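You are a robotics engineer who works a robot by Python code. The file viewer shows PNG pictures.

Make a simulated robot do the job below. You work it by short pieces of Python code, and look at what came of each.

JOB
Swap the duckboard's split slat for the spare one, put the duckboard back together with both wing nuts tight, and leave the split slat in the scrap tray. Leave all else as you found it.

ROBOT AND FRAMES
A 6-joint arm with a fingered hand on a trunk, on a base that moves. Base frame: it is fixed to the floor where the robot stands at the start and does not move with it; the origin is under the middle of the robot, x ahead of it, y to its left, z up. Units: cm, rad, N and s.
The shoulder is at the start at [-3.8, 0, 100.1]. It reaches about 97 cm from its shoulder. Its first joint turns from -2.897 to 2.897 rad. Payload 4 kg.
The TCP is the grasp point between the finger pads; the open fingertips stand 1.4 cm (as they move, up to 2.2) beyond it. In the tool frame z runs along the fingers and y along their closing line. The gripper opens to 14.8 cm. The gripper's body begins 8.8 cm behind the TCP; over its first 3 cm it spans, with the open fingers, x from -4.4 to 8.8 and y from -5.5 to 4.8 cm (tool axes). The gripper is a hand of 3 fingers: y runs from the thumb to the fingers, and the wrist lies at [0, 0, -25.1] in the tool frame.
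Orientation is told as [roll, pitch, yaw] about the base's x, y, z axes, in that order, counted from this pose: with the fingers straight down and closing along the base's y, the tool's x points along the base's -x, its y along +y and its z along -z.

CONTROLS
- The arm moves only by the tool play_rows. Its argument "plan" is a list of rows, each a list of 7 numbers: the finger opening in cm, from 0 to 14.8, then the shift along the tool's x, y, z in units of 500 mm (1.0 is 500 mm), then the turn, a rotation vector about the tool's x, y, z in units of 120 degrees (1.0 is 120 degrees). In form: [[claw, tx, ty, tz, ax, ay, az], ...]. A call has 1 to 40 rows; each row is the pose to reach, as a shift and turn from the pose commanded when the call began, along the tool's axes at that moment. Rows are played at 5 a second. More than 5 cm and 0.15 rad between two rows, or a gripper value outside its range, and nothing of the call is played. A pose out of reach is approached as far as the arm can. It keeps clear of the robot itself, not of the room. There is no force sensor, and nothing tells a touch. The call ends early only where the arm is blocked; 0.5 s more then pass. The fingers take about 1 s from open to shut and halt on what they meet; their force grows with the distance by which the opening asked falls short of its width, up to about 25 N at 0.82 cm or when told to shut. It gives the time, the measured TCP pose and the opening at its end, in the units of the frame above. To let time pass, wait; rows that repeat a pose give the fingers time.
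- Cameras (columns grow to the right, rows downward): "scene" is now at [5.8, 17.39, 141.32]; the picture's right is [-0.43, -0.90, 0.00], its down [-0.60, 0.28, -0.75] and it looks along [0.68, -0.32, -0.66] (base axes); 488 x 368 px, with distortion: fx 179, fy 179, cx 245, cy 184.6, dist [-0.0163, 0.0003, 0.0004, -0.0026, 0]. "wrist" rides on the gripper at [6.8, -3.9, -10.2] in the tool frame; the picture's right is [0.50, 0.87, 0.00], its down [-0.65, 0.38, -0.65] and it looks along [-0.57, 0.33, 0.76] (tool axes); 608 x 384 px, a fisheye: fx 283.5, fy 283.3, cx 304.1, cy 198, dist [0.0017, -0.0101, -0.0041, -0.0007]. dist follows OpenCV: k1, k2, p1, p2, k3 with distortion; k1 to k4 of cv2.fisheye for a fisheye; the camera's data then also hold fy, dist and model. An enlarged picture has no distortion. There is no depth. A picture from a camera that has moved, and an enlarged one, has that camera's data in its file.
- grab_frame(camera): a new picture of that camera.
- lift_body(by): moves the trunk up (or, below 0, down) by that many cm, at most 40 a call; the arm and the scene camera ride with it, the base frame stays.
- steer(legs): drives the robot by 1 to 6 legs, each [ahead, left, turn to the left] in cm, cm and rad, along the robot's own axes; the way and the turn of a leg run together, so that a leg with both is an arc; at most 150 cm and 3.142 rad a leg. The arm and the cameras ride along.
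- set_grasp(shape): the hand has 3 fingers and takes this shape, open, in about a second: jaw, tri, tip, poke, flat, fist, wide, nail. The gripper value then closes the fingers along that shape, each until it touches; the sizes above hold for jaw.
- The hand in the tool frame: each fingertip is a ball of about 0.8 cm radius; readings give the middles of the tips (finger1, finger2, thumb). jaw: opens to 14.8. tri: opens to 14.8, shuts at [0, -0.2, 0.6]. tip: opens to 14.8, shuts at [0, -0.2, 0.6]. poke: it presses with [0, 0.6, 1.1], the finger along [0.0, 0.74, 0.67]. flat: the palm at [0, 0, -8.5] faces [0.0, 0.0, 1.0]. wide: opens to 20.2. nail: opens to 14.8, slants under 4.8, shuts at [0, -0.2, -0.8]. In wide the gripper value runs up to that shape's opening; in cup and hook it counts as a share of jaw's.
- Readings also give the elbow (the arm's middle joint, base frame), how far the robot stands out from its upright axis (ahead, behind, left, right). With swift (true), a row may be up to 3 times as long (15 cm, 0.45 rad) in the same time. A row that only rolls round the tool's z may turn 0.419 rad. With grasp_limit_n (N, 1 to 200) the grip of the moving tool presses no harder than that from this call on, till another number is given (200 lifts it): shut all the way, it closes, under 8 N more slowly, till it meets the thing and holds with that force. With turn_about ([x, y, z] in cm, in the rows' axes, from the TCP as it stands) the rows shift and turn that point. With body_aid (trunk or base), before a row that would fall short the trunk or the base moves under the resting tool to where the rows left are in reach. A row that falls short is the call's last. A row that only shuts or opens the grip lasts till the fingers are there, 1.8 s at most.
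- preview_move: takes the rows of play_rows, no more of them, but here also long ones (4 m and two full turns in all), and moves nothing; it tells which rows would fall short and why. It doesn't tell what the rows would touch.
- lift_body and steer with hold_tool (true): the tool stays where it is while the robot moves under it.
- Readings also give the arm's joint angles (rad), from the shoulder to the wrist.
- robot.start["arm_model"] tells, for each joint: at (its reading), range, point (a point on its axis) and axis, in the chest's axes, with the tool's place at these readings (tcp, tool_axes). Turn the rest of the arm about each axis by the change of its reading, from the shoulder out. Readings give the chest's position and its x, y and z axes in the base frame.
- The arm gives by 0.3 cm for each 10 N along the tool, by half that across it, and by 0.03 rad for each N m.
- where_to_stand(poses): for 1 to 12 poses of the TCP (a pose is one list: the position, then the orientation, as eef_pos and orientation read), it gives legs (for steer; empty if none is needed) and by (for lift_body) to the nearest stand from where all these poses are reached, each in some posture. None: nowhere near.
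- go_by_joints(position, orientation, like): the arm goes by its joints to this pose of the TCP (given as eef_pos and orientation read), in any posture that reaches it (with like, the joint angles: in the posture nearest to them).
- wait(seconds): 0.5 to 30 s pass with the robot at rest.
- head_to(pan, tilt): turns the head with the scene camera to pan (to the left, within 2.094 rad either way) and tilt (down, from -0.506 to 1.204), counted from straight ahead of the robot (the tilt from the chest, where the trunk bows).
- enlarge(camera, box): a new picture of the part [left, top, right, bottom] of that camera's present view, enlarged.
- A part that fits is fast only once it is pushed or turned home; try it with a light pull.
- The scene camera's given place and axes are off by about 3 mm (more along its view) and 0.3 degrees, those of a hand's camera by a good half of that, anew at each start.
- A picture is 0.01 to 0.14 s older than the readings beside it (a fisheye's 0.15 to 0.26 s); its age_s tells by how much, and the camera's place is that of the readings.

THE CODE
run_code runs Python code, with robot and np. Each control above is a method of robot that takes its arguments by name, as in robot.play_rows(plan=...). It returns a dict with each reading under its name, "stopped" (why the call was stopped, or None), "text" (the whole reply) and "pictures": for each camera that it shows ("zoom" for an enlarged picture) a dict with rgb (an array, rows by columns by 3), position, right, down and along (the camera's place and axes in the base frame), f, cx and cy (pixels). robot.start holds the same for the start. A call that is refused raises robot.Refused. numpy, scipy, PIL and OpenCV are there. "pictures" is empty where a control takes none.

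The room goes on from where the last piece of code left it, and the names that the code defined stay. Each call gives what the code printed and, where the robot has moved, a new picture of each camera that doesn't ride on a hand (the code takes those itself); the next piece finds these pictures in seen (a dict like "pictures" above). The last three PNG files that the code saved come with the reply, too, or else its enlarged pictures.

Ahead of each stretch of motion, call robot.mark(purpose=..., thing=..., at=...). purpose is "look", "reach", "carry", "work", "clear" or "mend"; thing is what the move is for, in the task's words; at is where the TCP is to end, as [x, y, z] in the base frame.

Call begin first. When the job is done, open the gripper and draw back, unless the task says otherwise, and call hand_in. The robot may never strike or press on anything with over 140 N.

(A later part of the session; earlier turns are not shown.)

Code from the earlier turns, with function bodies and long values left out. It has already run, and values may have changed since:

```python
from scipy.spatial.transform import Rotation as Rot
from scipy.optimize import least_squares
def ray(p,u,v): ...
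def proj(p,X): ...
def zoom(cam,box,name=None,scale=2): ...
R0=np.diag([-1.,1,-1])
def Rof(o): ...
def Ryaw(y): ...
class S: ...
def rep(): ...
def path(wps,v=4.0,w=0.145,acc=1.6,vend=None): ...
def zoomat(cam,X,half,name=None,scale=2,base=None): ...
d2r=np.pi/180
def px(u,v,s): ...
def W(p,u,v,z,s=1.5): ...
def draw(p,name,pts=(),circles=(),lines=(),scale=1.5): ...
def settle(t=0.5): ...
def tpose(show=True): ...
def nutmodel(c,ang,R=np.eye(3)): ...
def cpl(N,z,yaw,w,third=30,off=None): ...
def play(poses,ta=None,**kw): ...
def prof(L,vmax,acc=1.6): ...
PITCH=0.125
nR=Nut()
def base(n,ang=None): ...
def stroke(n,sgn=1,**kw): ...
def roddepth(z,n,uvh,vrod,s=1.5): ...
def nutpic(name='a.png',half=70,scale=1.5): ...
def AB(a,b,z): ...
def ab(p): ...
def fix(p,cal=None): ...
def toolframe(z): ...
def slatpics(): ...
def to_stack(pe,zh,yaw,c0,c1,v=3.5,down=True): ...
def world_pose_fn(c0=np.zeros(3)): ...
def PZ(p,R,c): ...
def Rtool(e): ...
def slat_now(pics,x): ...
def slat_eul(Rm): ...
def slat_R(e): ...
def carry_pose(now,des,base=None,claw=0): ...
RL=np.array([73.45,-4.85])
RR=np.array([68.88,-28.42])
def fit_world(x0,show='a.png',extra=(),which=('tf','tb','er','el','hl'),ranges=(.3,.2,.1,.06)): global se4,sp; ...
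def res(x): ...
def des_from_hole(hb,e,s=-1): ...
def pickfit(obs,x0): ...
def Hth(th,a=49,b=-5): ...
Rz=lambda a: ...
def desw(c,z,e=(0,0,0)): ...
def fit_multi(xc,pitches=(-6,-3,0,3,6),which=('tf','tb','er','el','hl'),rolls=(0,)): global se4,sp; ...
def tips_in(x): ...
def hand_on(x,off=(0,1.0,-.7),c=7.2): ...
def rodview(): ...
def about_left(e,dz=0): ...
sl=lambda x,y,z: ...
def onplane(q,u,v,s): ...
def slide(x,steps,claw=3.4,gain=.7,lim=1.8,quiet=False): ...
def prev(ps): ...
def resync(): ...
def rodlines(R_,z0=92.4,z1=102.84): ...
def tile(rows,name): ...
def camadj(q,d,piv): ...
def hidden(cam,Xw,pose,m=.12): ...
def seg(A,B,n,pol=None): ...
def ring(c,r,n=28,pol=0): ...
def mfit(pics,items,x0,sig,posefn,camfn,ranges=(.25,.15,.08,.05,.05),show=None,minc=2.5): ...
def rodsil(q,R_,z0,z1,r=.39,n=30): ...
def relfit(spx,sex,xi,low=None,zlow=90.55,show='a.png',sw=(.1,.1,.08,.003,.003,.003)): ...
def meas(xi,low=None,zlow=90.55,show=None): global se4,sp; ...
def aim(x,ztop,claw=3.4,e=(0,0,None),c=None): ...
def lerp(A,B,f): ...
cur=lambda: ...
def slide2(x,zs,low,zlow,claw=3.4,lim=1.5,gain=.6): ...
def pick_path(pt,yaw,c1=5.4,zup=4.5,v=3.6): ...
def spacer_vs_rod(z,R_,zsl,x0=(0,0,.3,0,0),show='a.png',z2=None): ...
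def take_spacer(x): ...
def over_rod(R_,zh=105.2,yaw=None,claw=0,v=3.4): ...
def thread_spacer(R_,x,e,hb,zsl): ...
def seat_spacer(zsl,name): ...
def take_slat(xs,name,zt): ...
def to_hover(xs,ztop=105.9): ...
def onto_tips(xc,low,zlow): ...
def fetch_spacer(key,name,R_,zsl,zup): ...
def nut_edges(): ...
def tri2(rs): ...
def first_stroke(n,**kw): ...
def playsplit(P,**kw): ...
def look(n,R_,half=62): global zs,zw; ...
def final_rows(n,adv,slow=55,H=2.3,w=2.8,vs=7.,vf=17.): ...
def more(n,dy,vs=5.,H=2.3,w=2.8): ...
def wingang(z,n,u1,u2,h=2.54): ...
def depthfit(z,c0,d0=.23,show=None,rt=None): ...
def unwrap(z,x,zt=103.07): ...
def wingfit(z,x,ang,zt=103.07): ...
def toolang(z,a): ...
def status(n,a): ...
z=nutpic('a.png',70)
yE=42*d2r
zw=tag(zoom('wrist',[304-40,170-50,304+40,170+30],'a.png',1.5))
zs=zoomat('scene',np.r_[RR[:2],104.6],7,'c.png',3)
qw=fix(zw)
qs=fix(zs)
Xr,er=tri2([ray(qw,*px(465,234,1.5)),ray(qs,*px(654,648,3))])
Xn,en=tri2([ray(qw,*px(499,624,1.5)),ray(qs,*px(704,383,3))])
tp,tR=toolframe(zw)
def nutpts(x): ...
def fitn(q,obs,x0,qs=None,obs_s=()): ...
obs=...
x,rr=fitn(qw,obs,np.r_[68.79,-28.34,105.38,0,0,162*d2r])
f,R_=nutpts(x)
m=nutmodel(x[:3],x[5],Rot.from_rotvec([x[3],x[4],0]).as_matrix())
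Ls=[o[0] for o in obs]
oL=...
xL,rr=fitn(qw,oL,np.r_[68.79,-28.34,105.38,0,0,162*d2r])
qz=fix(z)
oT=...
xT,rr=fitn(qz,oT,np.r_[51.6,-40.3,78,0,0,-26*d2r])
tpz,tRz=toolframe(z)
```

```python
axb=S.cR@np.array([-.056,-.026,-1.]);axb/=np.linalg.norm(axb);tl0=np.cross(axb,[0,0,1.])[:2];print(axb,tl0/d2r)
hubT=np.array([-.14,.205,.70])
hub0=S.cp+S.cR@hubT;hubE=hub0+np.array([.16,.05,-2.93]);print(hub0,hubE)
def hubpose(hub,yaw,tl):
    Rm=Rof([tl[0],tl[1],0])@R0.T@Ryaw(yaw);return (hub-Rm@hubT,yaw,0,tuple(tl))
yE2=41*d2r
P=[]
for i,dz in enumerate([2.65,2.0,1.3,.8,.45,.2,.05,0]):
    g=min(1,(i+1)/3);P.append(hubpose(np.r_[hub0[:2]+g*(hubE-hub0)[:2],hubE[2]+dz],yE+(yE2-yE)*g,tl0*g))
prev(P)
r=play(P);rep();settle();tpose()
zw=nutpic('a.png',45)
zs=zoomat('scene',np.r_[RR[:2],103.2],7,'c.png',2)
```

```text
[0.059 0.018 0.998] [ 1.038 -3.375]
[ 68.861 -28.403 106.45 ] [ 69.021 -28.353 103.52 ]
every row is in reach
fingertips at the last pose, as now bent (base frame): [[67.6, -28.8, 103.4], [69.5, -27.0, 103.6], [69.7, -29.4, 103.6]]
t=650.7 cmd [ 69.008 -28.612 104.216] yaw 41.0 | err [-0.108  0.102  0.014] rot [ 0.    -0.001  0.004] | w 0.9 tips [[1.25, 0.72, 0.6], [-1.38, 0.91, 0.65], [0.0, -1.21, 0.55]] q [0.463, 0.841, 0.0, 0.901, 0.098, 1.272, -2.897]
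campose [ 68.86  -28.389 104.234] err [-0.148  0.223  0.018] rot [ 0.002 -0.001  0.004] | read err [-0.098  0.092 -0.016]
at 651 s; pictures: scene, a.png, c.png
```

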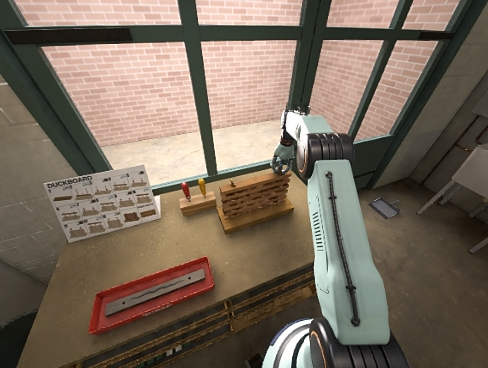

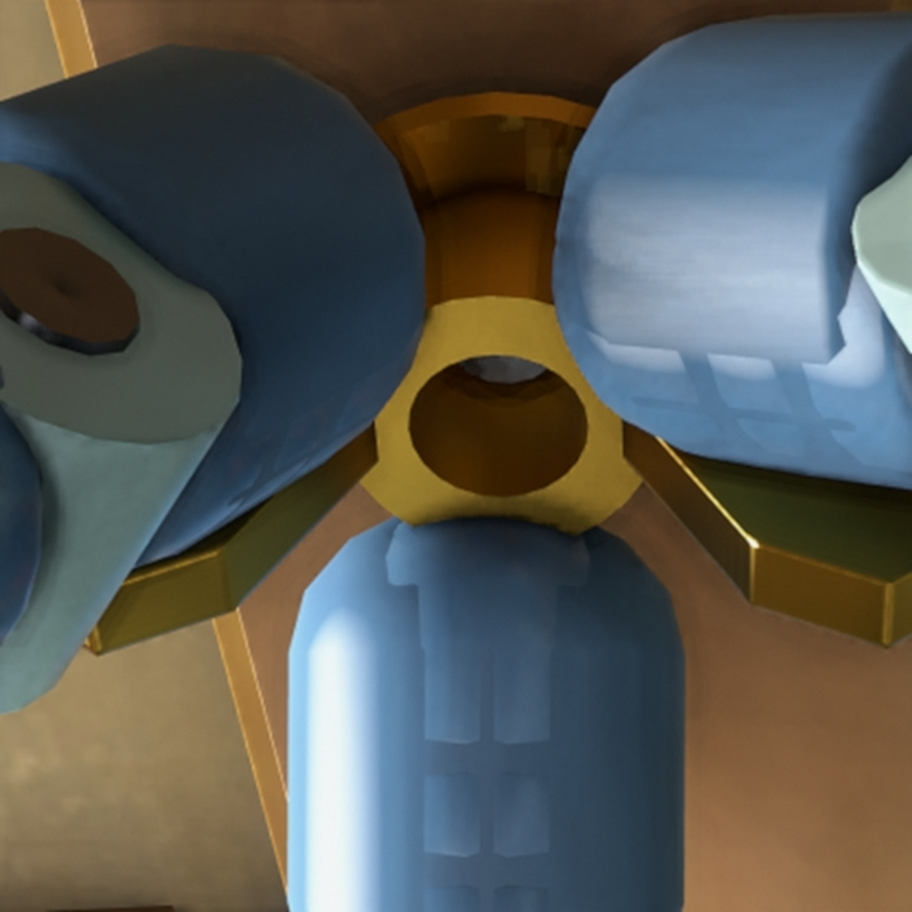

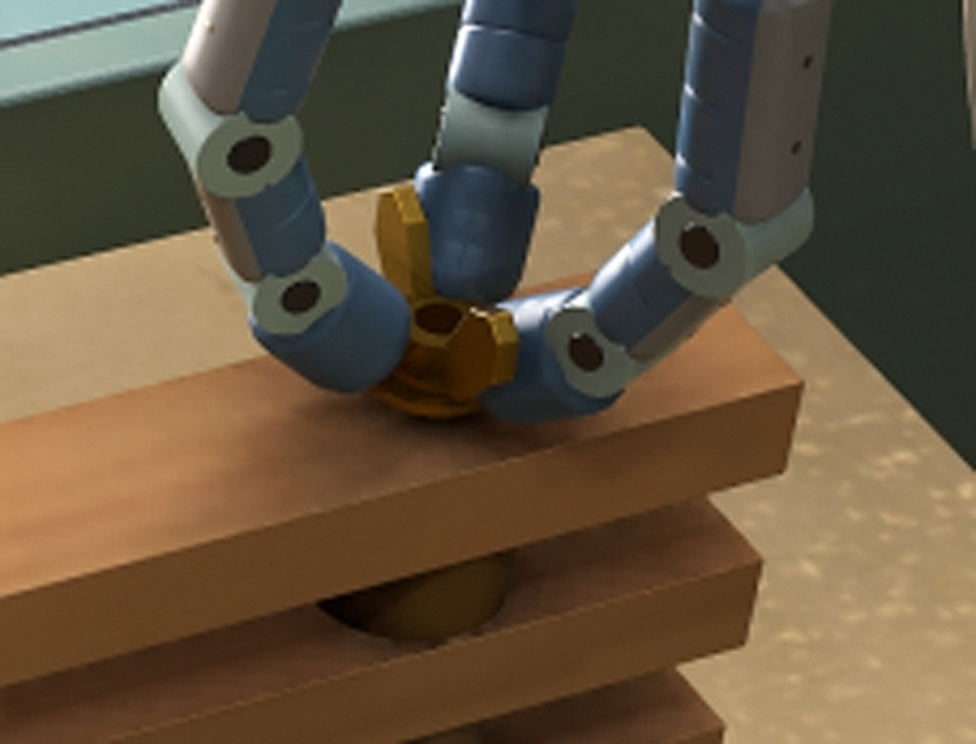

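```python
nR.ang=163.+1260;nR.ang0=nR.ang-0.49/PITCH*360
print(roddepth(zw,nR,(499,426),383))
qw=fix(zw);qs=fix(zs)
print(tri2([ray(qw,*px(499,426,1.5)),ray(qs,*px(438,318,2))]))
```

```text
(array([ 68.91 , -28.264, 103.56 ]), np.float64(0.7314108242211574))
(array([ 68.907, -28.283, 103.591]), [np.float64(0.006106246490100152), np.float64(0.006106246490090143)])
at 651 s; pictures: none, as the robot has not moved
```

```python
robot.mark(purpose='work',thing='right wing nut',at=[68.95,-28.35,103.9])
y0=41.;y1=-286.;P=[]
for f in prof((y1-y0)*d2r,.22,2.2):
    y=y0+f*(y1-y0);dy=(y-y0)*d2r;c,s=np.cos(dy),np.sin(dy)
    fade=np.clip((1-f)/.55,0,1);fade=fade*fade*(3-2*fade)
    tl=np.array([[c,-s],[s,c]])@tl0*fade
    P.append(hubpose(hubE+[-.02*f,-.02*f,-.15*min(1,3*f)+PITCH*(y-y0)/360],y*d2r,tl))
print(len(P),P[-1]);nR.ang+=y1-y0
r=play(P,swift=True);rep();settle();tpose()
zw=nutpic('a.png',45)
zs=zoomat('scene',np.r_[RR[:2],103.2],7,'c.png',2)
```

```text
29 (array([ 69.159, -28.564, 103.956]), np.float64(-4.991641660703783), 0, (np.float64(0.0), np.float64(-0.0)))
t=657.3 cmd [ 69.159 -28.564 103.956] yaw -286.0 | err [-0.179  0.054  0.004] rot [-0.     0.003 -0.004] | w 1.07 tips [[1.18, 0.44, 0.62], [-1.29, 0.81, 0.63], [-0.01, -1.07, 0.56]] q [0.442, 0.894, 0.0, 0.803, 0.042, 1.358, 2.854]
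campose [ 69.154 -28.282 104.   ] err [-0.005  0.282  0.043] rot [ 0.001  0.002 -0.004] | read err [-0.179  0.054  0.004]
at 658 s; pictures: scene, a.png, c.png
```

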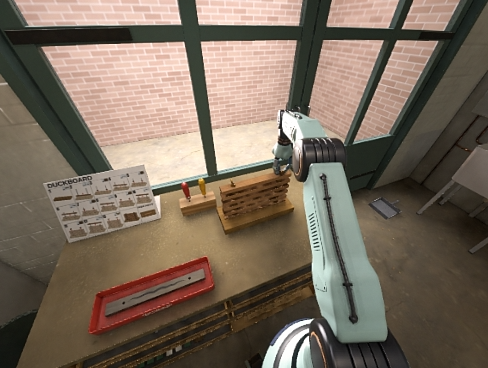

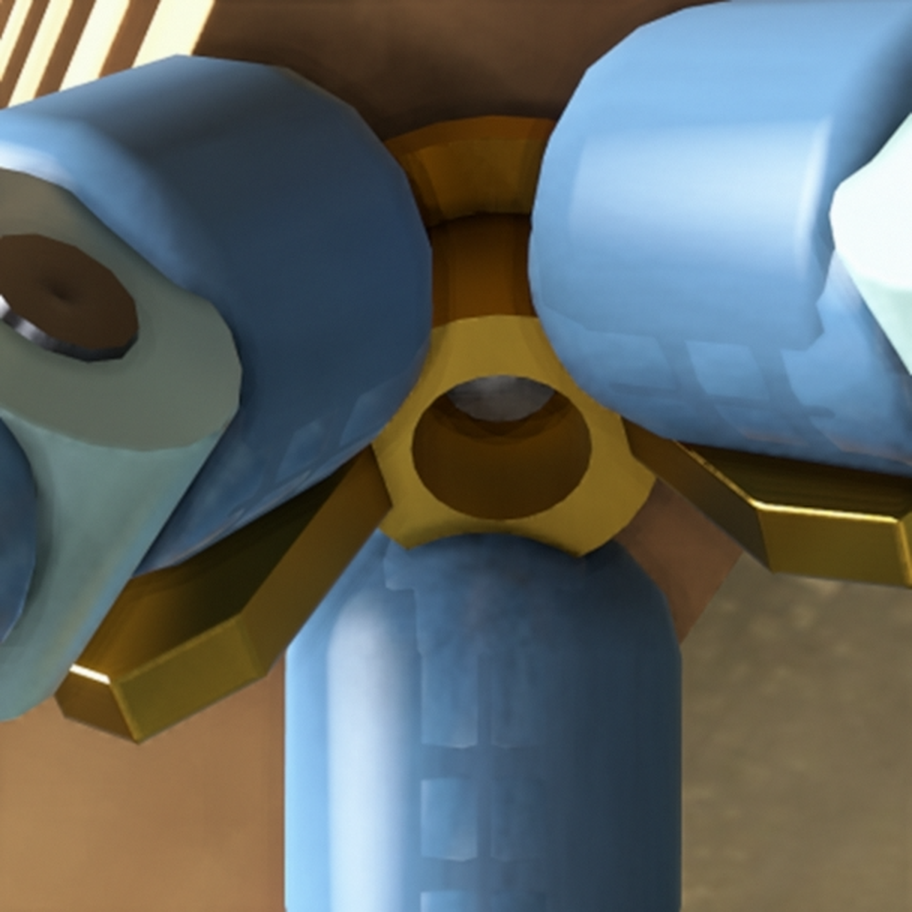

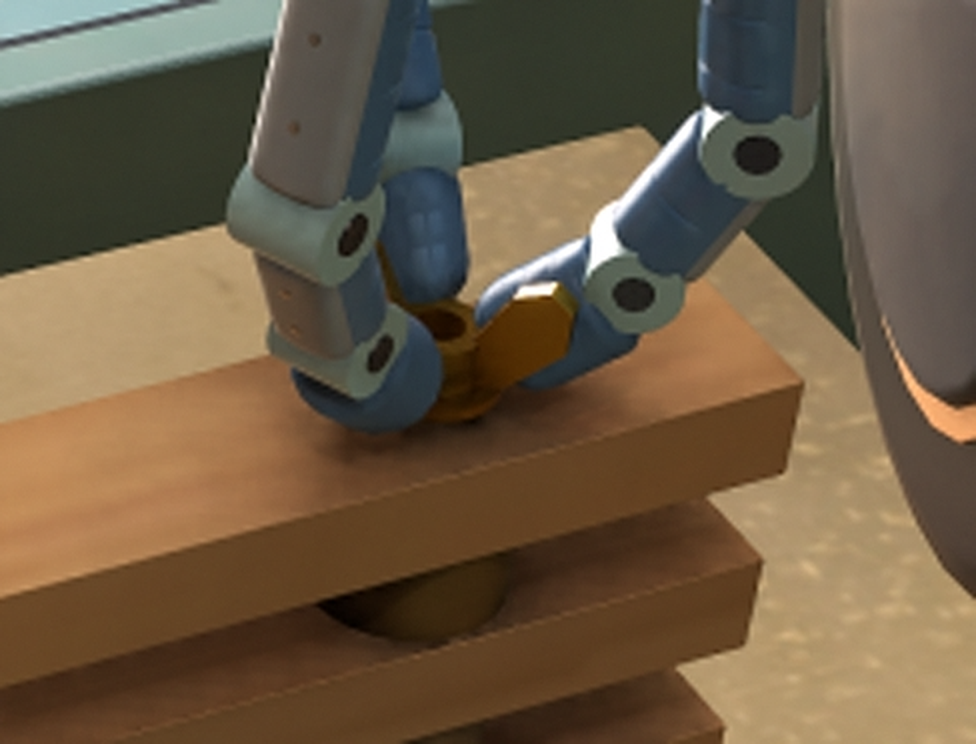

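```python
print(nR.ang,base(nR),roddepth(zw,nR,(502,447),421))
qw=fix(zw);qs=fix(zs)
Xn,e=tri2([ray(qw,*px(502,447,1.5)),ray(qs,*px(443,324,2))]);print(Xn,e)
x,e=depthfit(zw,W(zw,502,447,103.44),d0=.62);print(x,e)
a_=wingfit(zw,x,28,zt=103.44);print(a_,toolang(zw,a_),toolframe(zw)[0]-S.cp)
draw(zw,'a.png',**nutmodel([x[0],x[1],103.44-1.16],a_*d2r))
```

```text
1096.0 102.28645833333333 (array([ 68.963, -28.247, 103.446]), np.float64(0.6233876957218172))
[ 68.916 -28.329 103.49 ] [np.float64(0.07225524881479711), np.float64(0.07225524881478501)]
[ 68.963 -28.231   0.628   0.434   0.294] 0.0010748373822591362
29.699999999999946 44.13723820828386 [-0.002  0.141  0.022]
at 658 s; pictures: a.png
```

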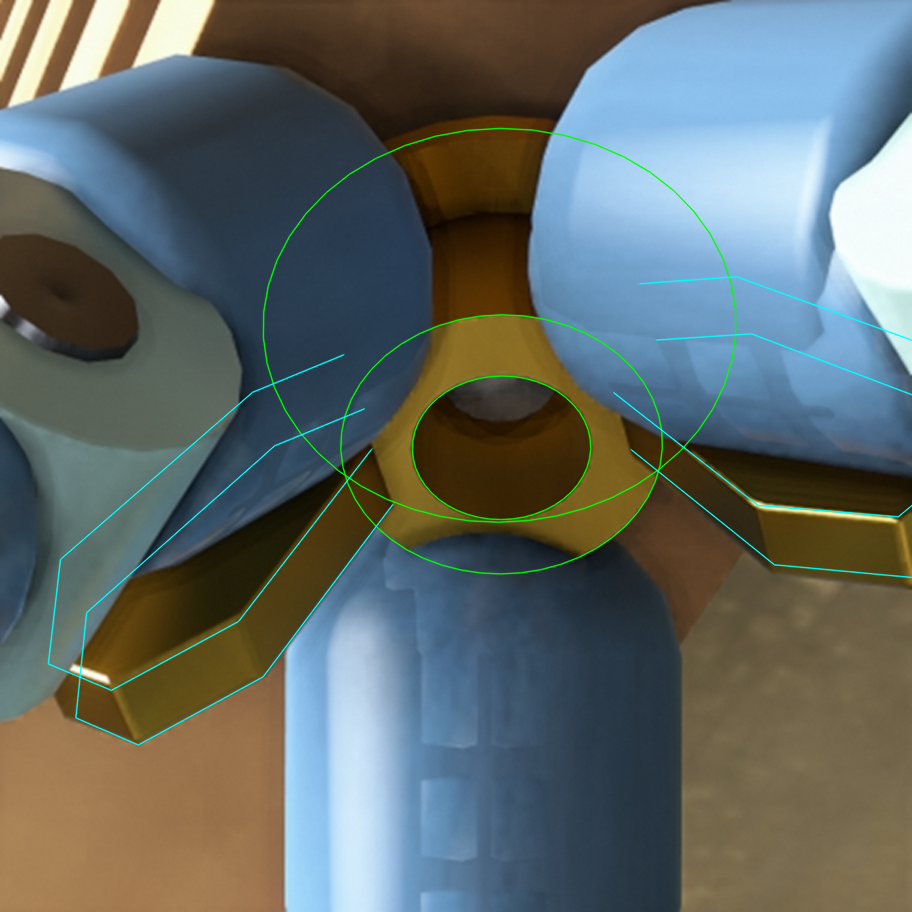

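```python
nR.ang=1109.;nR.ang0=1109-(0.628-0.255)/PITCH*360;nR.N=np.array([69.01,-28.39]);nR.lim=(-288,43);print(nR.ang0,base(nR))
robot.mark(purpose='work',thing='right wing nut',at=[69.0,-28.39,104.3])
P,a3,a=first_stroke(nR,vst=.305);print(len(P),a3,a)
r=playsplit(P,grasp_limit_n=200);S.a3=a3;nR.ang=a;rep();settle();look(nR,RR)
```

```text
34.75999999999999 102.283
40 30 827.0
t=666.2 cmd [ 68.193 -29.126 104.515] yaw -288.0 | err [ 0.087 -0.004 -0.075] rot [ 0.001 -0.003  0.   ] | w 2.89 tips [[1.99, 1.04, 0.63], [-1.88, 1.21, 0.65], [0.04, -2.07, 0.49]] q [0.457, 0.869, 0.0, 0.84, 0.047, 1.342, 2.868]
at 667 s; pictures: scene, a.png, b.png, c.png
```

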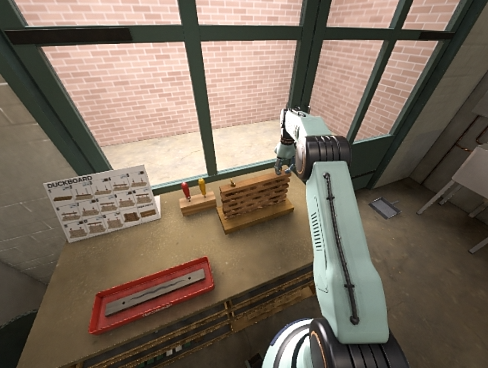

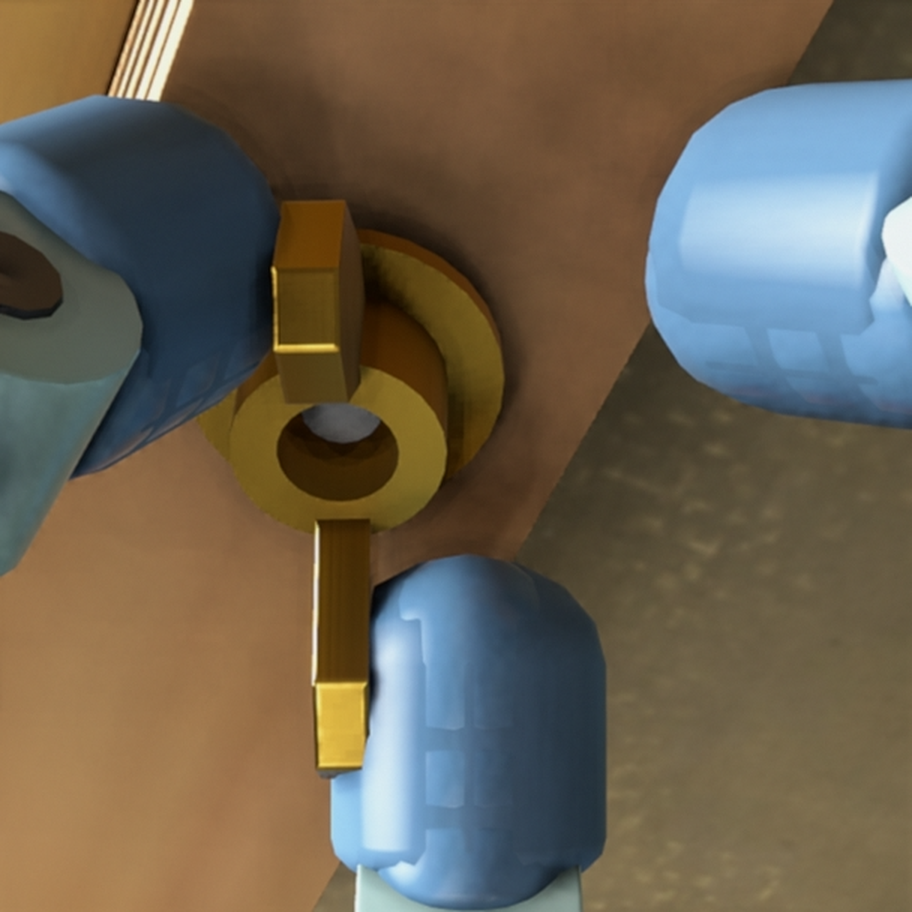

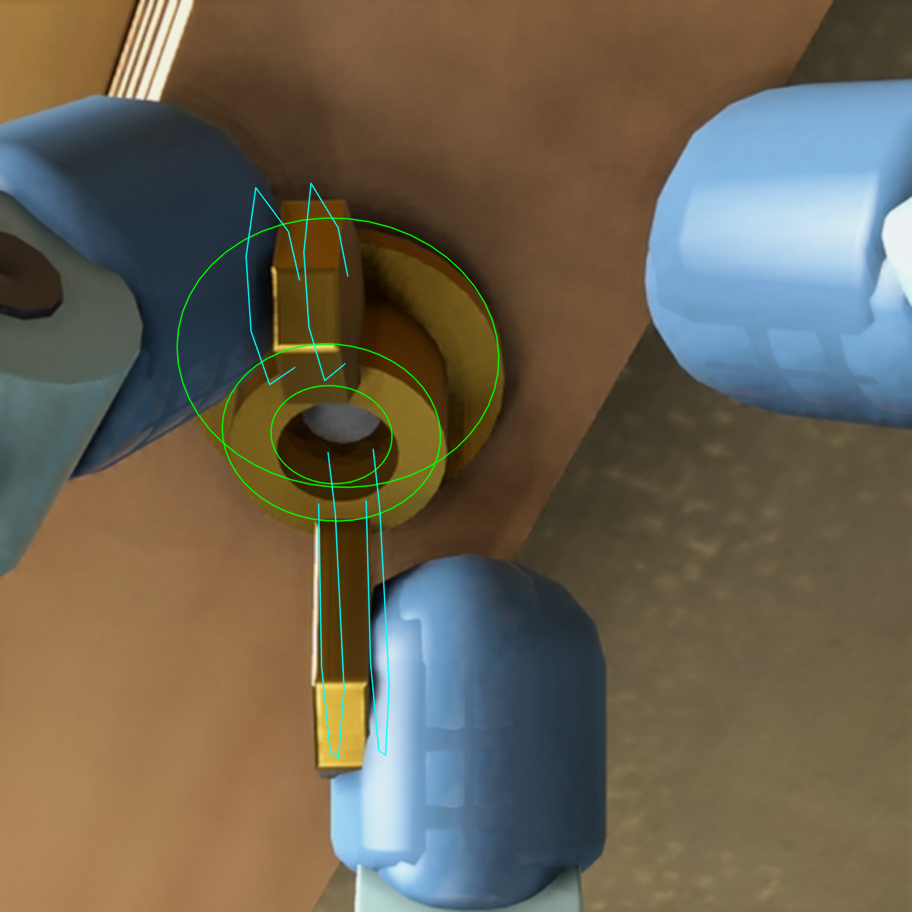

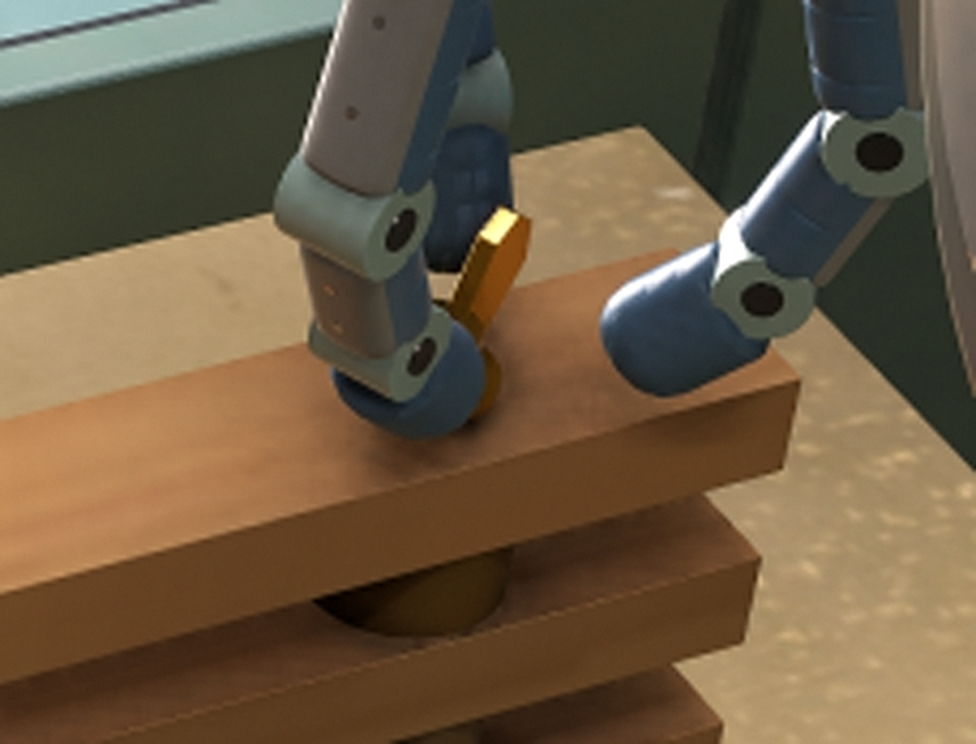

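```python
x,e=depthfit(zw,W(zw,338,451,103.35),d0=.53);print(x)
r=stroke(nR,-1,vst=.305)
if not r['stopped']: r=stroke(nR,-1,vst=.305)
settle();look(nR,RR)
```

```text
[ 68.94  -28.249   0.532   0.435   0.297]
rows 40 third 150 nut angle 527.0 turns 1.37
t=675.1 cmd [ 68.781 -27.314 104.411] yaw -288.0 | err [-0.041  0.194 -0.021] rot [ 0.003 -0.002  0.003] | w 2.73 tips [[1.99, 1.04, 0.63], [-1.88, 1.1, 0.61], [-0.01, -2.18, 0.6]] q [0.429, 0.845, 0.0, 0.887, 0.047, 1.318, 2.892]
rows 40 third 270 nut angle 227.0 turns 0.53
t=683.6 cmd [ 70.056 -28.73  104.307] yaw -288.0 | err [-0.046  0.12  -0.037] rot [ 0.001 -0.003 -0.003] | w 2.85 tips [[1.99, 1.04, 0.63], [-1.88, 1.1, 0.61], [-0.01, -2.18, 0.6]] q [0.436, 0.932, 0.0, 0.717, 0.045, 1.4, 2.896]
at 684 s; pictures: scene, a.png, b.png, c.png
```

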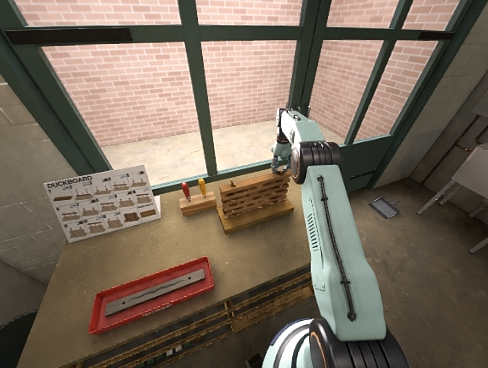

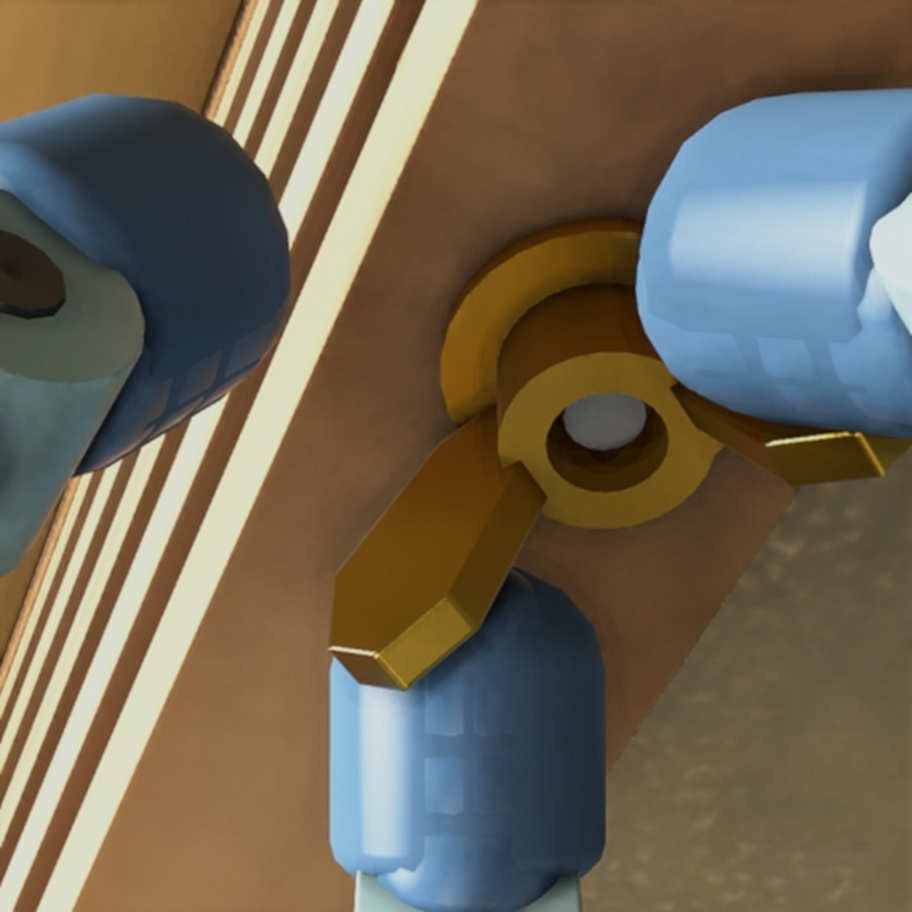

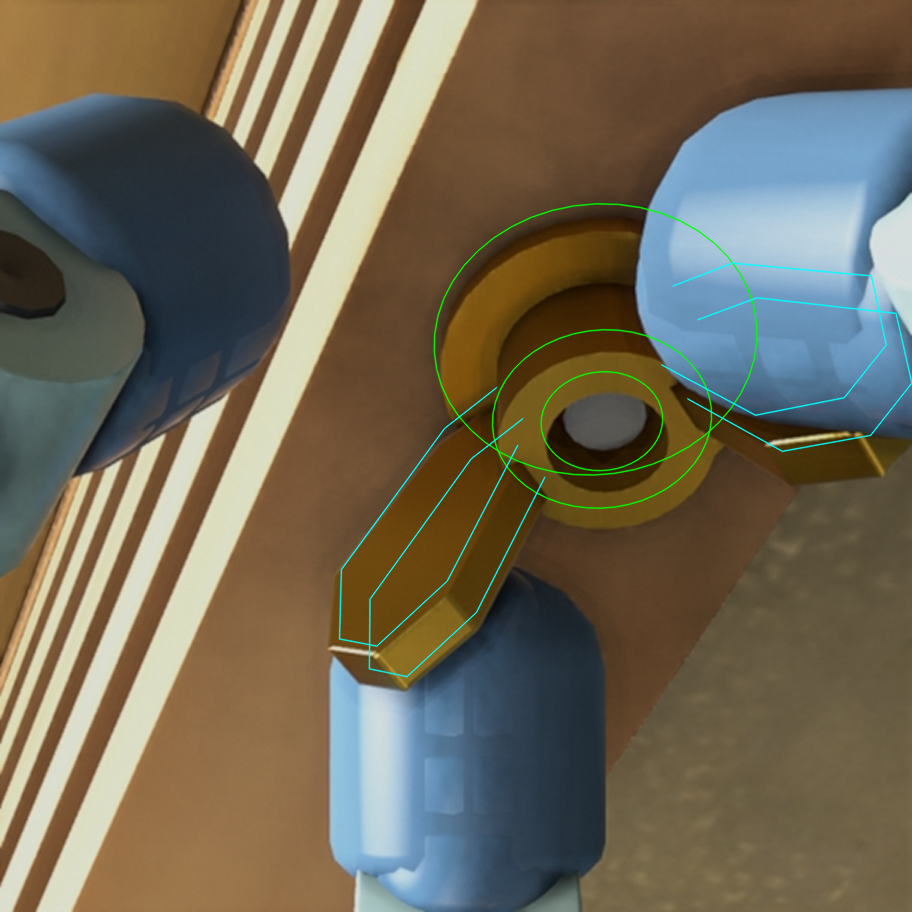

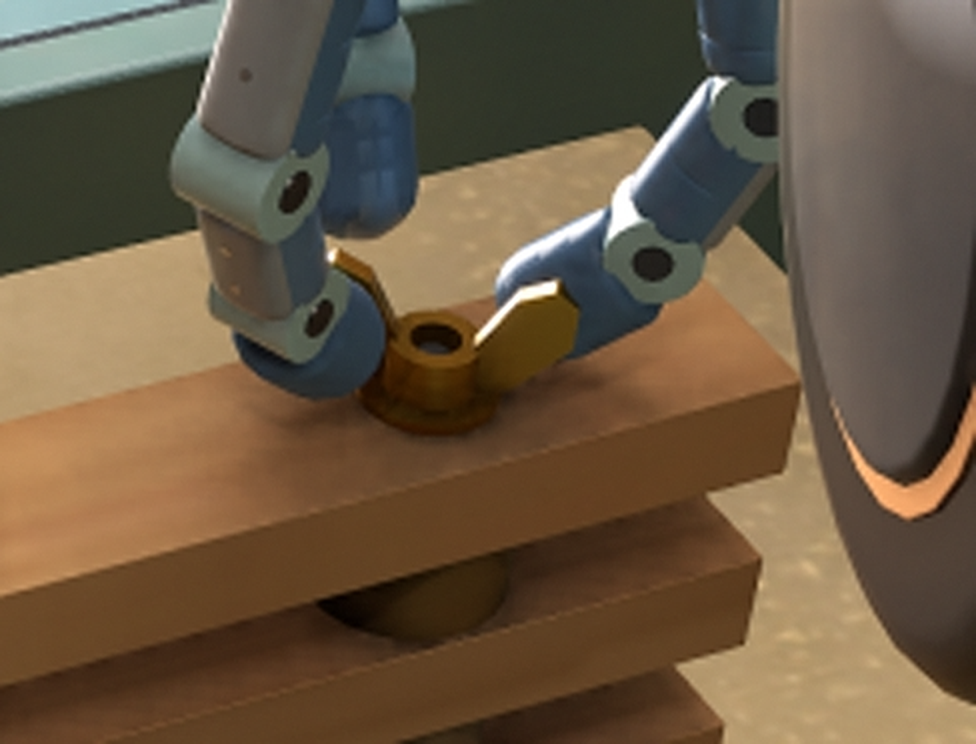

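```python
x,e=depthfit(zw,W(zw,607,441,103.14),d0=.32);a_=wingfit(zw,x,44,zt=103.14);print(x,a_,toolang(zw,a_))
nR.ang=180+a_
for d_ in(.28,.2535,.244,.235): print(d_,(x[2]-d_)/PITCH*360)
P,a3,a=final_rows(nR,200,slow=70);print(len(P),a3,a,[round(e[1]/d2r) for e in P])
```

```text
[ 68.925 -28.216   0.334   0.436   0.301] 43.30000000000019 28.707334957360246
0.28 154.95585783524655
0.2535 231.27585783524663
0.244 258.63585783524667
0.235 284.5558578352467
41 30 23.300000000000182 [-283, -268, -246, -224, -203, -181, -159, -137, -115, -93, -71, -49, -27, -5, 16, 31, 36, 35, 32, 24, 7, -10, -27, -44, -61, -78, -95, -110, -121, -128, -135, -142, -149, -156, -163, -170, -177, -184, -189, -191, -192]
at 684 s; pictures: none, as the robot has not moved
```

```python
nR.ang0=nR.ang-230
P,a3,a=final_rows(nR,240,slow=95,vs=7.5);print(len(P),a3,a)
r=playsplit(P);S.a3=a3;nR.ang=a;rep();settle();rep();look(nR,RR);tpose()
x,e=depthfit(zw,W(zw,342,440,103.07));a_=wingfit(zw,x,nR.ang+3);print(x,nR.ang,a_,toolang(zw,a_))
```

```text
44 30 -16.699999999999818
t=693.8 cmd [ 69.169 -29.478 104.207] yaw -231.7 | err [-0.059  0.238  0.023] rot [0.    0.    0.007] | w 2.78 tips [[1.99, 1.04, 0.63], [-1.83, 1.18, 0.61], [-0.11, -2.27, 0.57]] q [0.452, 0.911, 0.0, 0.761, 0.045, 1.379, 1.883]
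t=694.3 cmd [ 69.169 -29.478 104.207] yaw -231.7 | err [-0.059  0.208 -0.007] rot [0.    0.    0.009] | w 2.89 tips [[1.99, 1.04, 0.63], [-1.92, 1.24, 0.65], [-0.11, -2.27, 0.57]] q [0.452, 0.911, 0.0, 0.761, 0.044, 1.379, 1.881]
campose [ 68.935 -29.192 104.285] err [-0.234  0.286  0.078] rot [-0.     0.001  0.011] | read err [-0.059  0.208 -0.007]
[ 68.956 -28.298   0.248   0.432   0.299] -16.699999999999818 -11.999999999999595 140.7342766579062
at 694 s; pictures: scene, a.png, b.png, c.png
```

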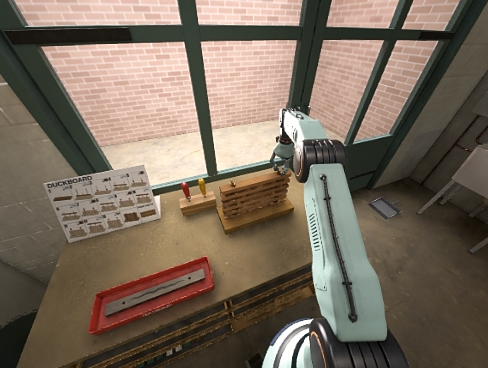

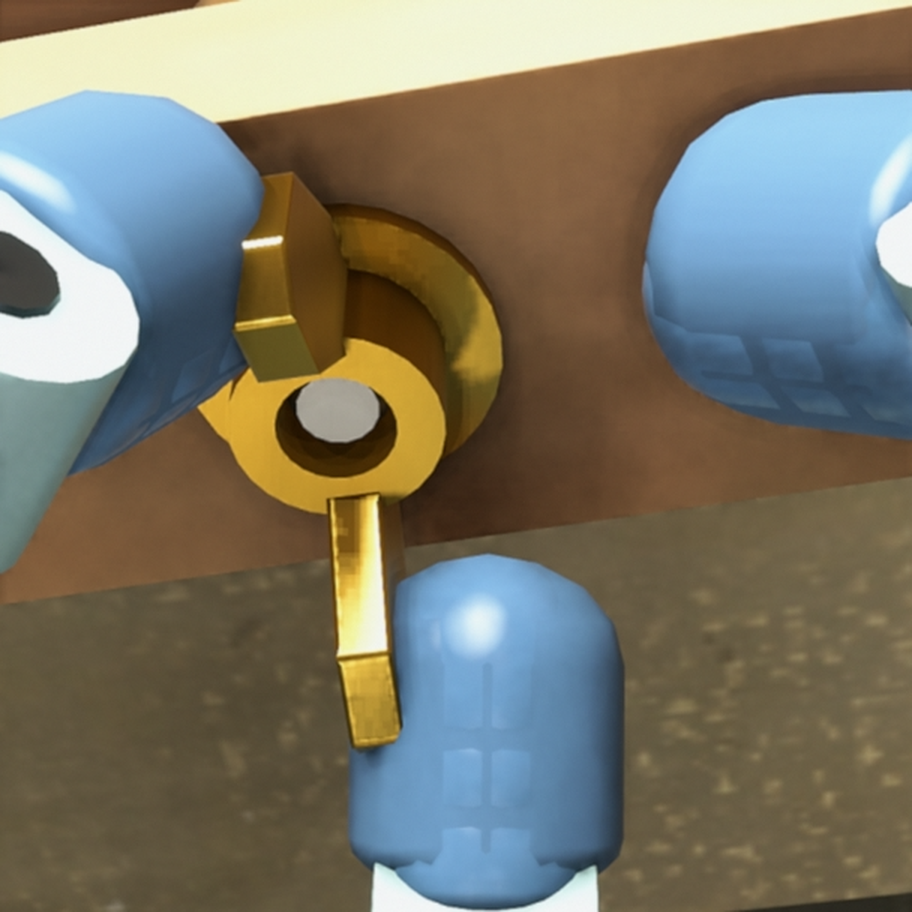

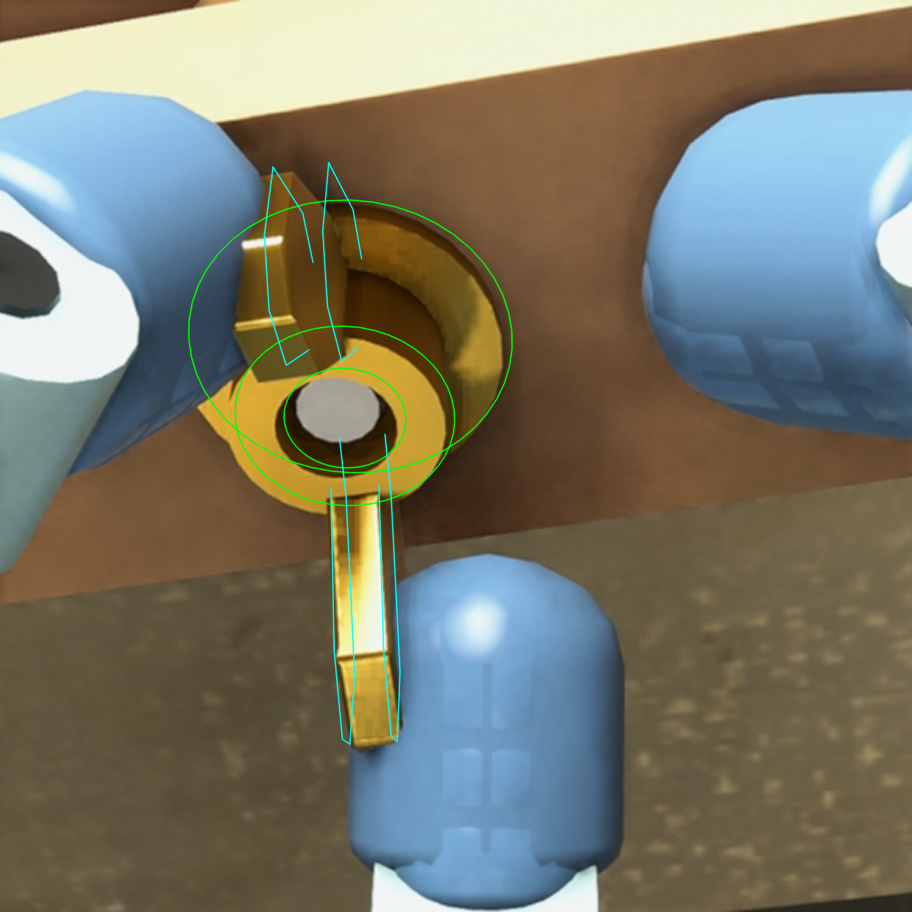

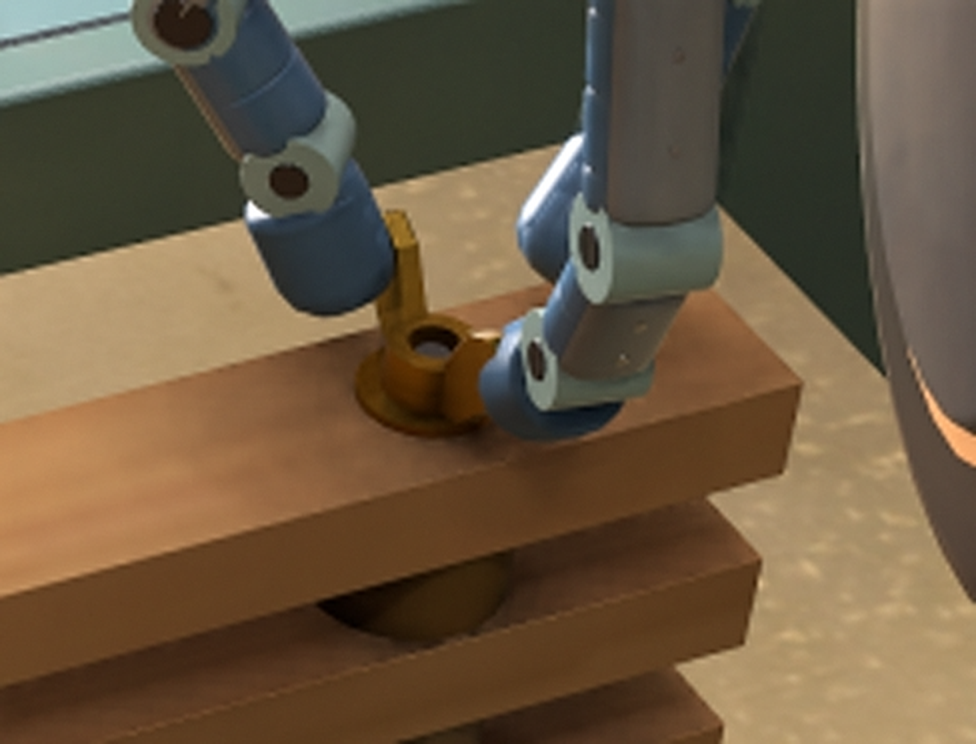

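```python
r=play(more(nR,40,vs=6));rep();settle();rep();nR.ang-=40;look(nR,RR);tpose()
x,e=depthfit(zw,W(zw,340,432,103.07));a_=wingfit(zw,x,nR.ang+6);print(x,nR.ang,a_,toolang(zw,a_))
```

```text
t=696.6 cmd [ 68.432 -29.326 104.207] yaw -271.7 | err [-0.072  0.096  0.013] rot [ 0.002 -0.006  0.016] | w 2.8 tips [[1.99, 1.04, 0.63], [-1.79, 1.14, 0.63], [-0.11, -2.27, 0.57]] q [0.459, 0.878, 0.0, 0.829, 0.052, 1.342, 2.566]
t=697.1 cmd [ 68.432 -29.326 104.207] yaw -271.7 | err [-0.082  0.086  0.003] rot [ 0.002 -0.006  0.018] | w 2.79 tips [[1.99, 1.04, 0.63], [-1.79, 1.14, 0.63], [-0.11, -2.27, 0.57]] q [0.459, 0.878, 0.0, 0.829, 0.052, 1.344, 2.564]
campose [ 68.459 -29.044 104.276] err [0.027 0.282 0.069] rot [ 0.003 -0.006  0.017] | read err [-0.082  0.086  0.003]
[ 69.023 -28.315   0.237   0.434   0.297] -56.69999999999982 -50.30000000000064 139.2862773945498
at 697 s; pictures: scene, a.png, b.png, c.png
```

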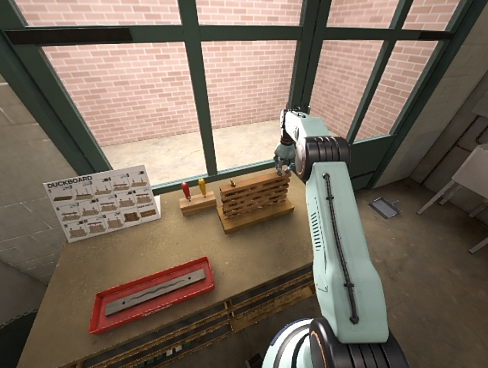

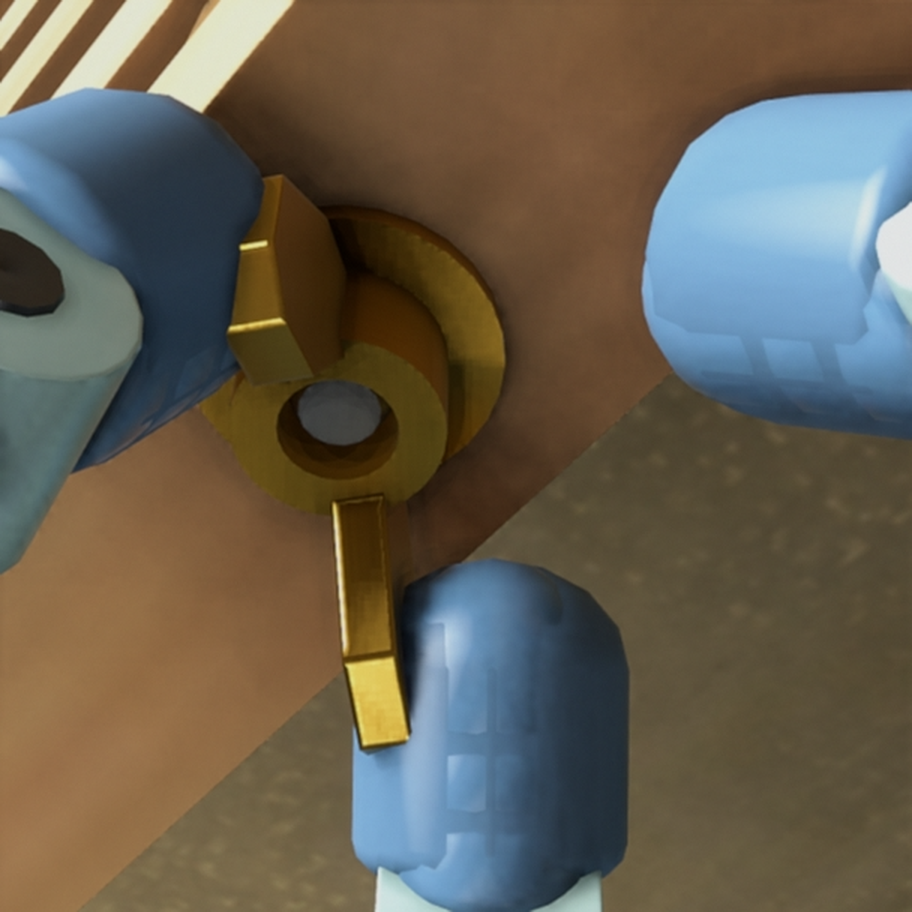

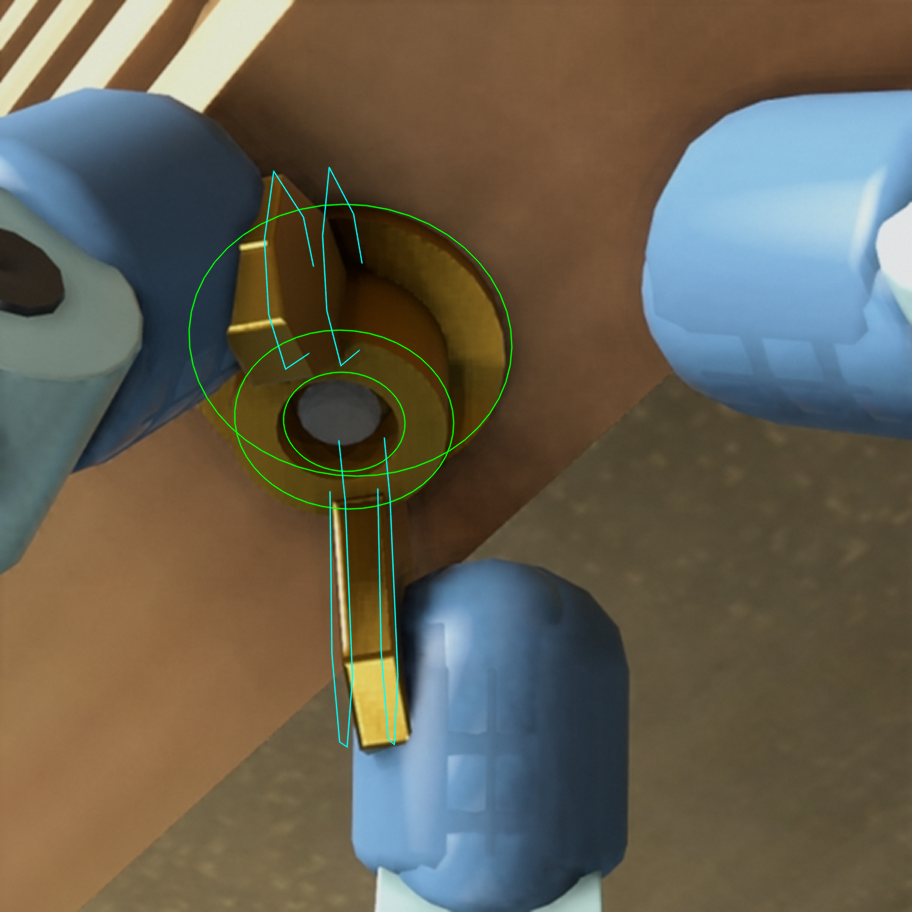

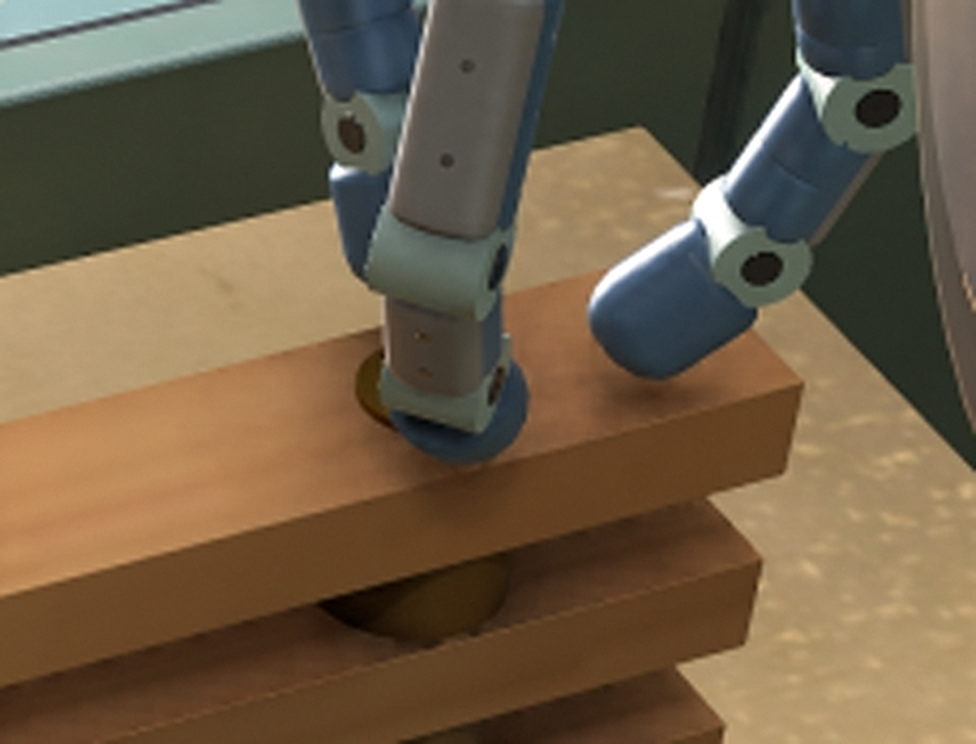

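```python
y0=S.yaw/d2r;z0=S.cp[2]
pre=[cpl(nR.N,z0,(y0+4)*d2r,2.8,30),cpl(nR.N,z0+.15,(y0+11)*d2r,2.8,30),cpl(nR.N,z0+1.3,(y0+15)*d2r,2.8,30),cpl(nR.N,z0+3.0,(y0+18)*d2r,3.0,30)]
sv=(S.cp.copy(),S.yaw,S.claw);S.cp,S.yaw,S.claw=pre[-1][0].copy(),pre[-1][1],pre[-1][2]
ya=S.yaw;pe=AB(54,-27,114)
Q=path([(AB(68,-18,110.5),ya+.2,6.5),(pe,ya+.8,14.8)],v=4.0,acc=2.0);S.cp,S.yaw,S.claw=sv
for e in pre+Q: print(np.round(ab(e[0]),1),round(e[0][2],1),round(e[1]/d2r),round(e[2],1))
robot.mark(purpose='clear',thing='duckboard',at=[float(v) for v in pe])
r=play(pre+Q);rep();settle()
a_=zoomat('scene',np.r_[71,-16.6,91],45,'a.png',2)
b_=zoomat('scene',np.r_[RR[:2],103.2],7);c_=zoomat('scene',np.r_[RL[:2],103.2],7)
tile([[c_,b_]],'b.png')
d_=zoom('scene',[78,240,228,345],'c.png',2)
```

```text
[ 72.8 -15.8] 104.2 -268 2.8
[ 73.  -15.9] 104.4 -261 2.8
[ 73.  -15.9] 105.5 -257 2.8
[ 73.1 -15.9] 107.2 -254 3.0
[ 72.4 -16.1] 107.9 -252 3.5
[ 70.1 -17. ] 109.5 -247 5.1
[ 66.8 -18.6] 111.0 -239 7.3
[ 63.6 -20.5] 112.0 -232 9.3
[ 60.4 -22.6] 112.9 -224 11.2
[ 57.2 -24.8] 113.5 -216 13.0
[ 54.8 -26.4] 113.9 -210 14.4
[ 54. -27.] 114.0 -208 14.8
t=700.0 cmd [ 47.901 -36.749 114.   ] yaw -207.9 | err [-0.111  0.259  0.01 ] rot [-0.009 -0.004  0.003] | w 13.78 tips [[7.04, 4.16, 0.55], [-6.97, 4.07, 0.59], [0.03, -7.96, 0.59]] q [0.784, 0.469, 0.0, 1.319, 0.072, 1.276, 1.131]
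at 701 s; pictures: scene, a.png, b.png, c.png
```

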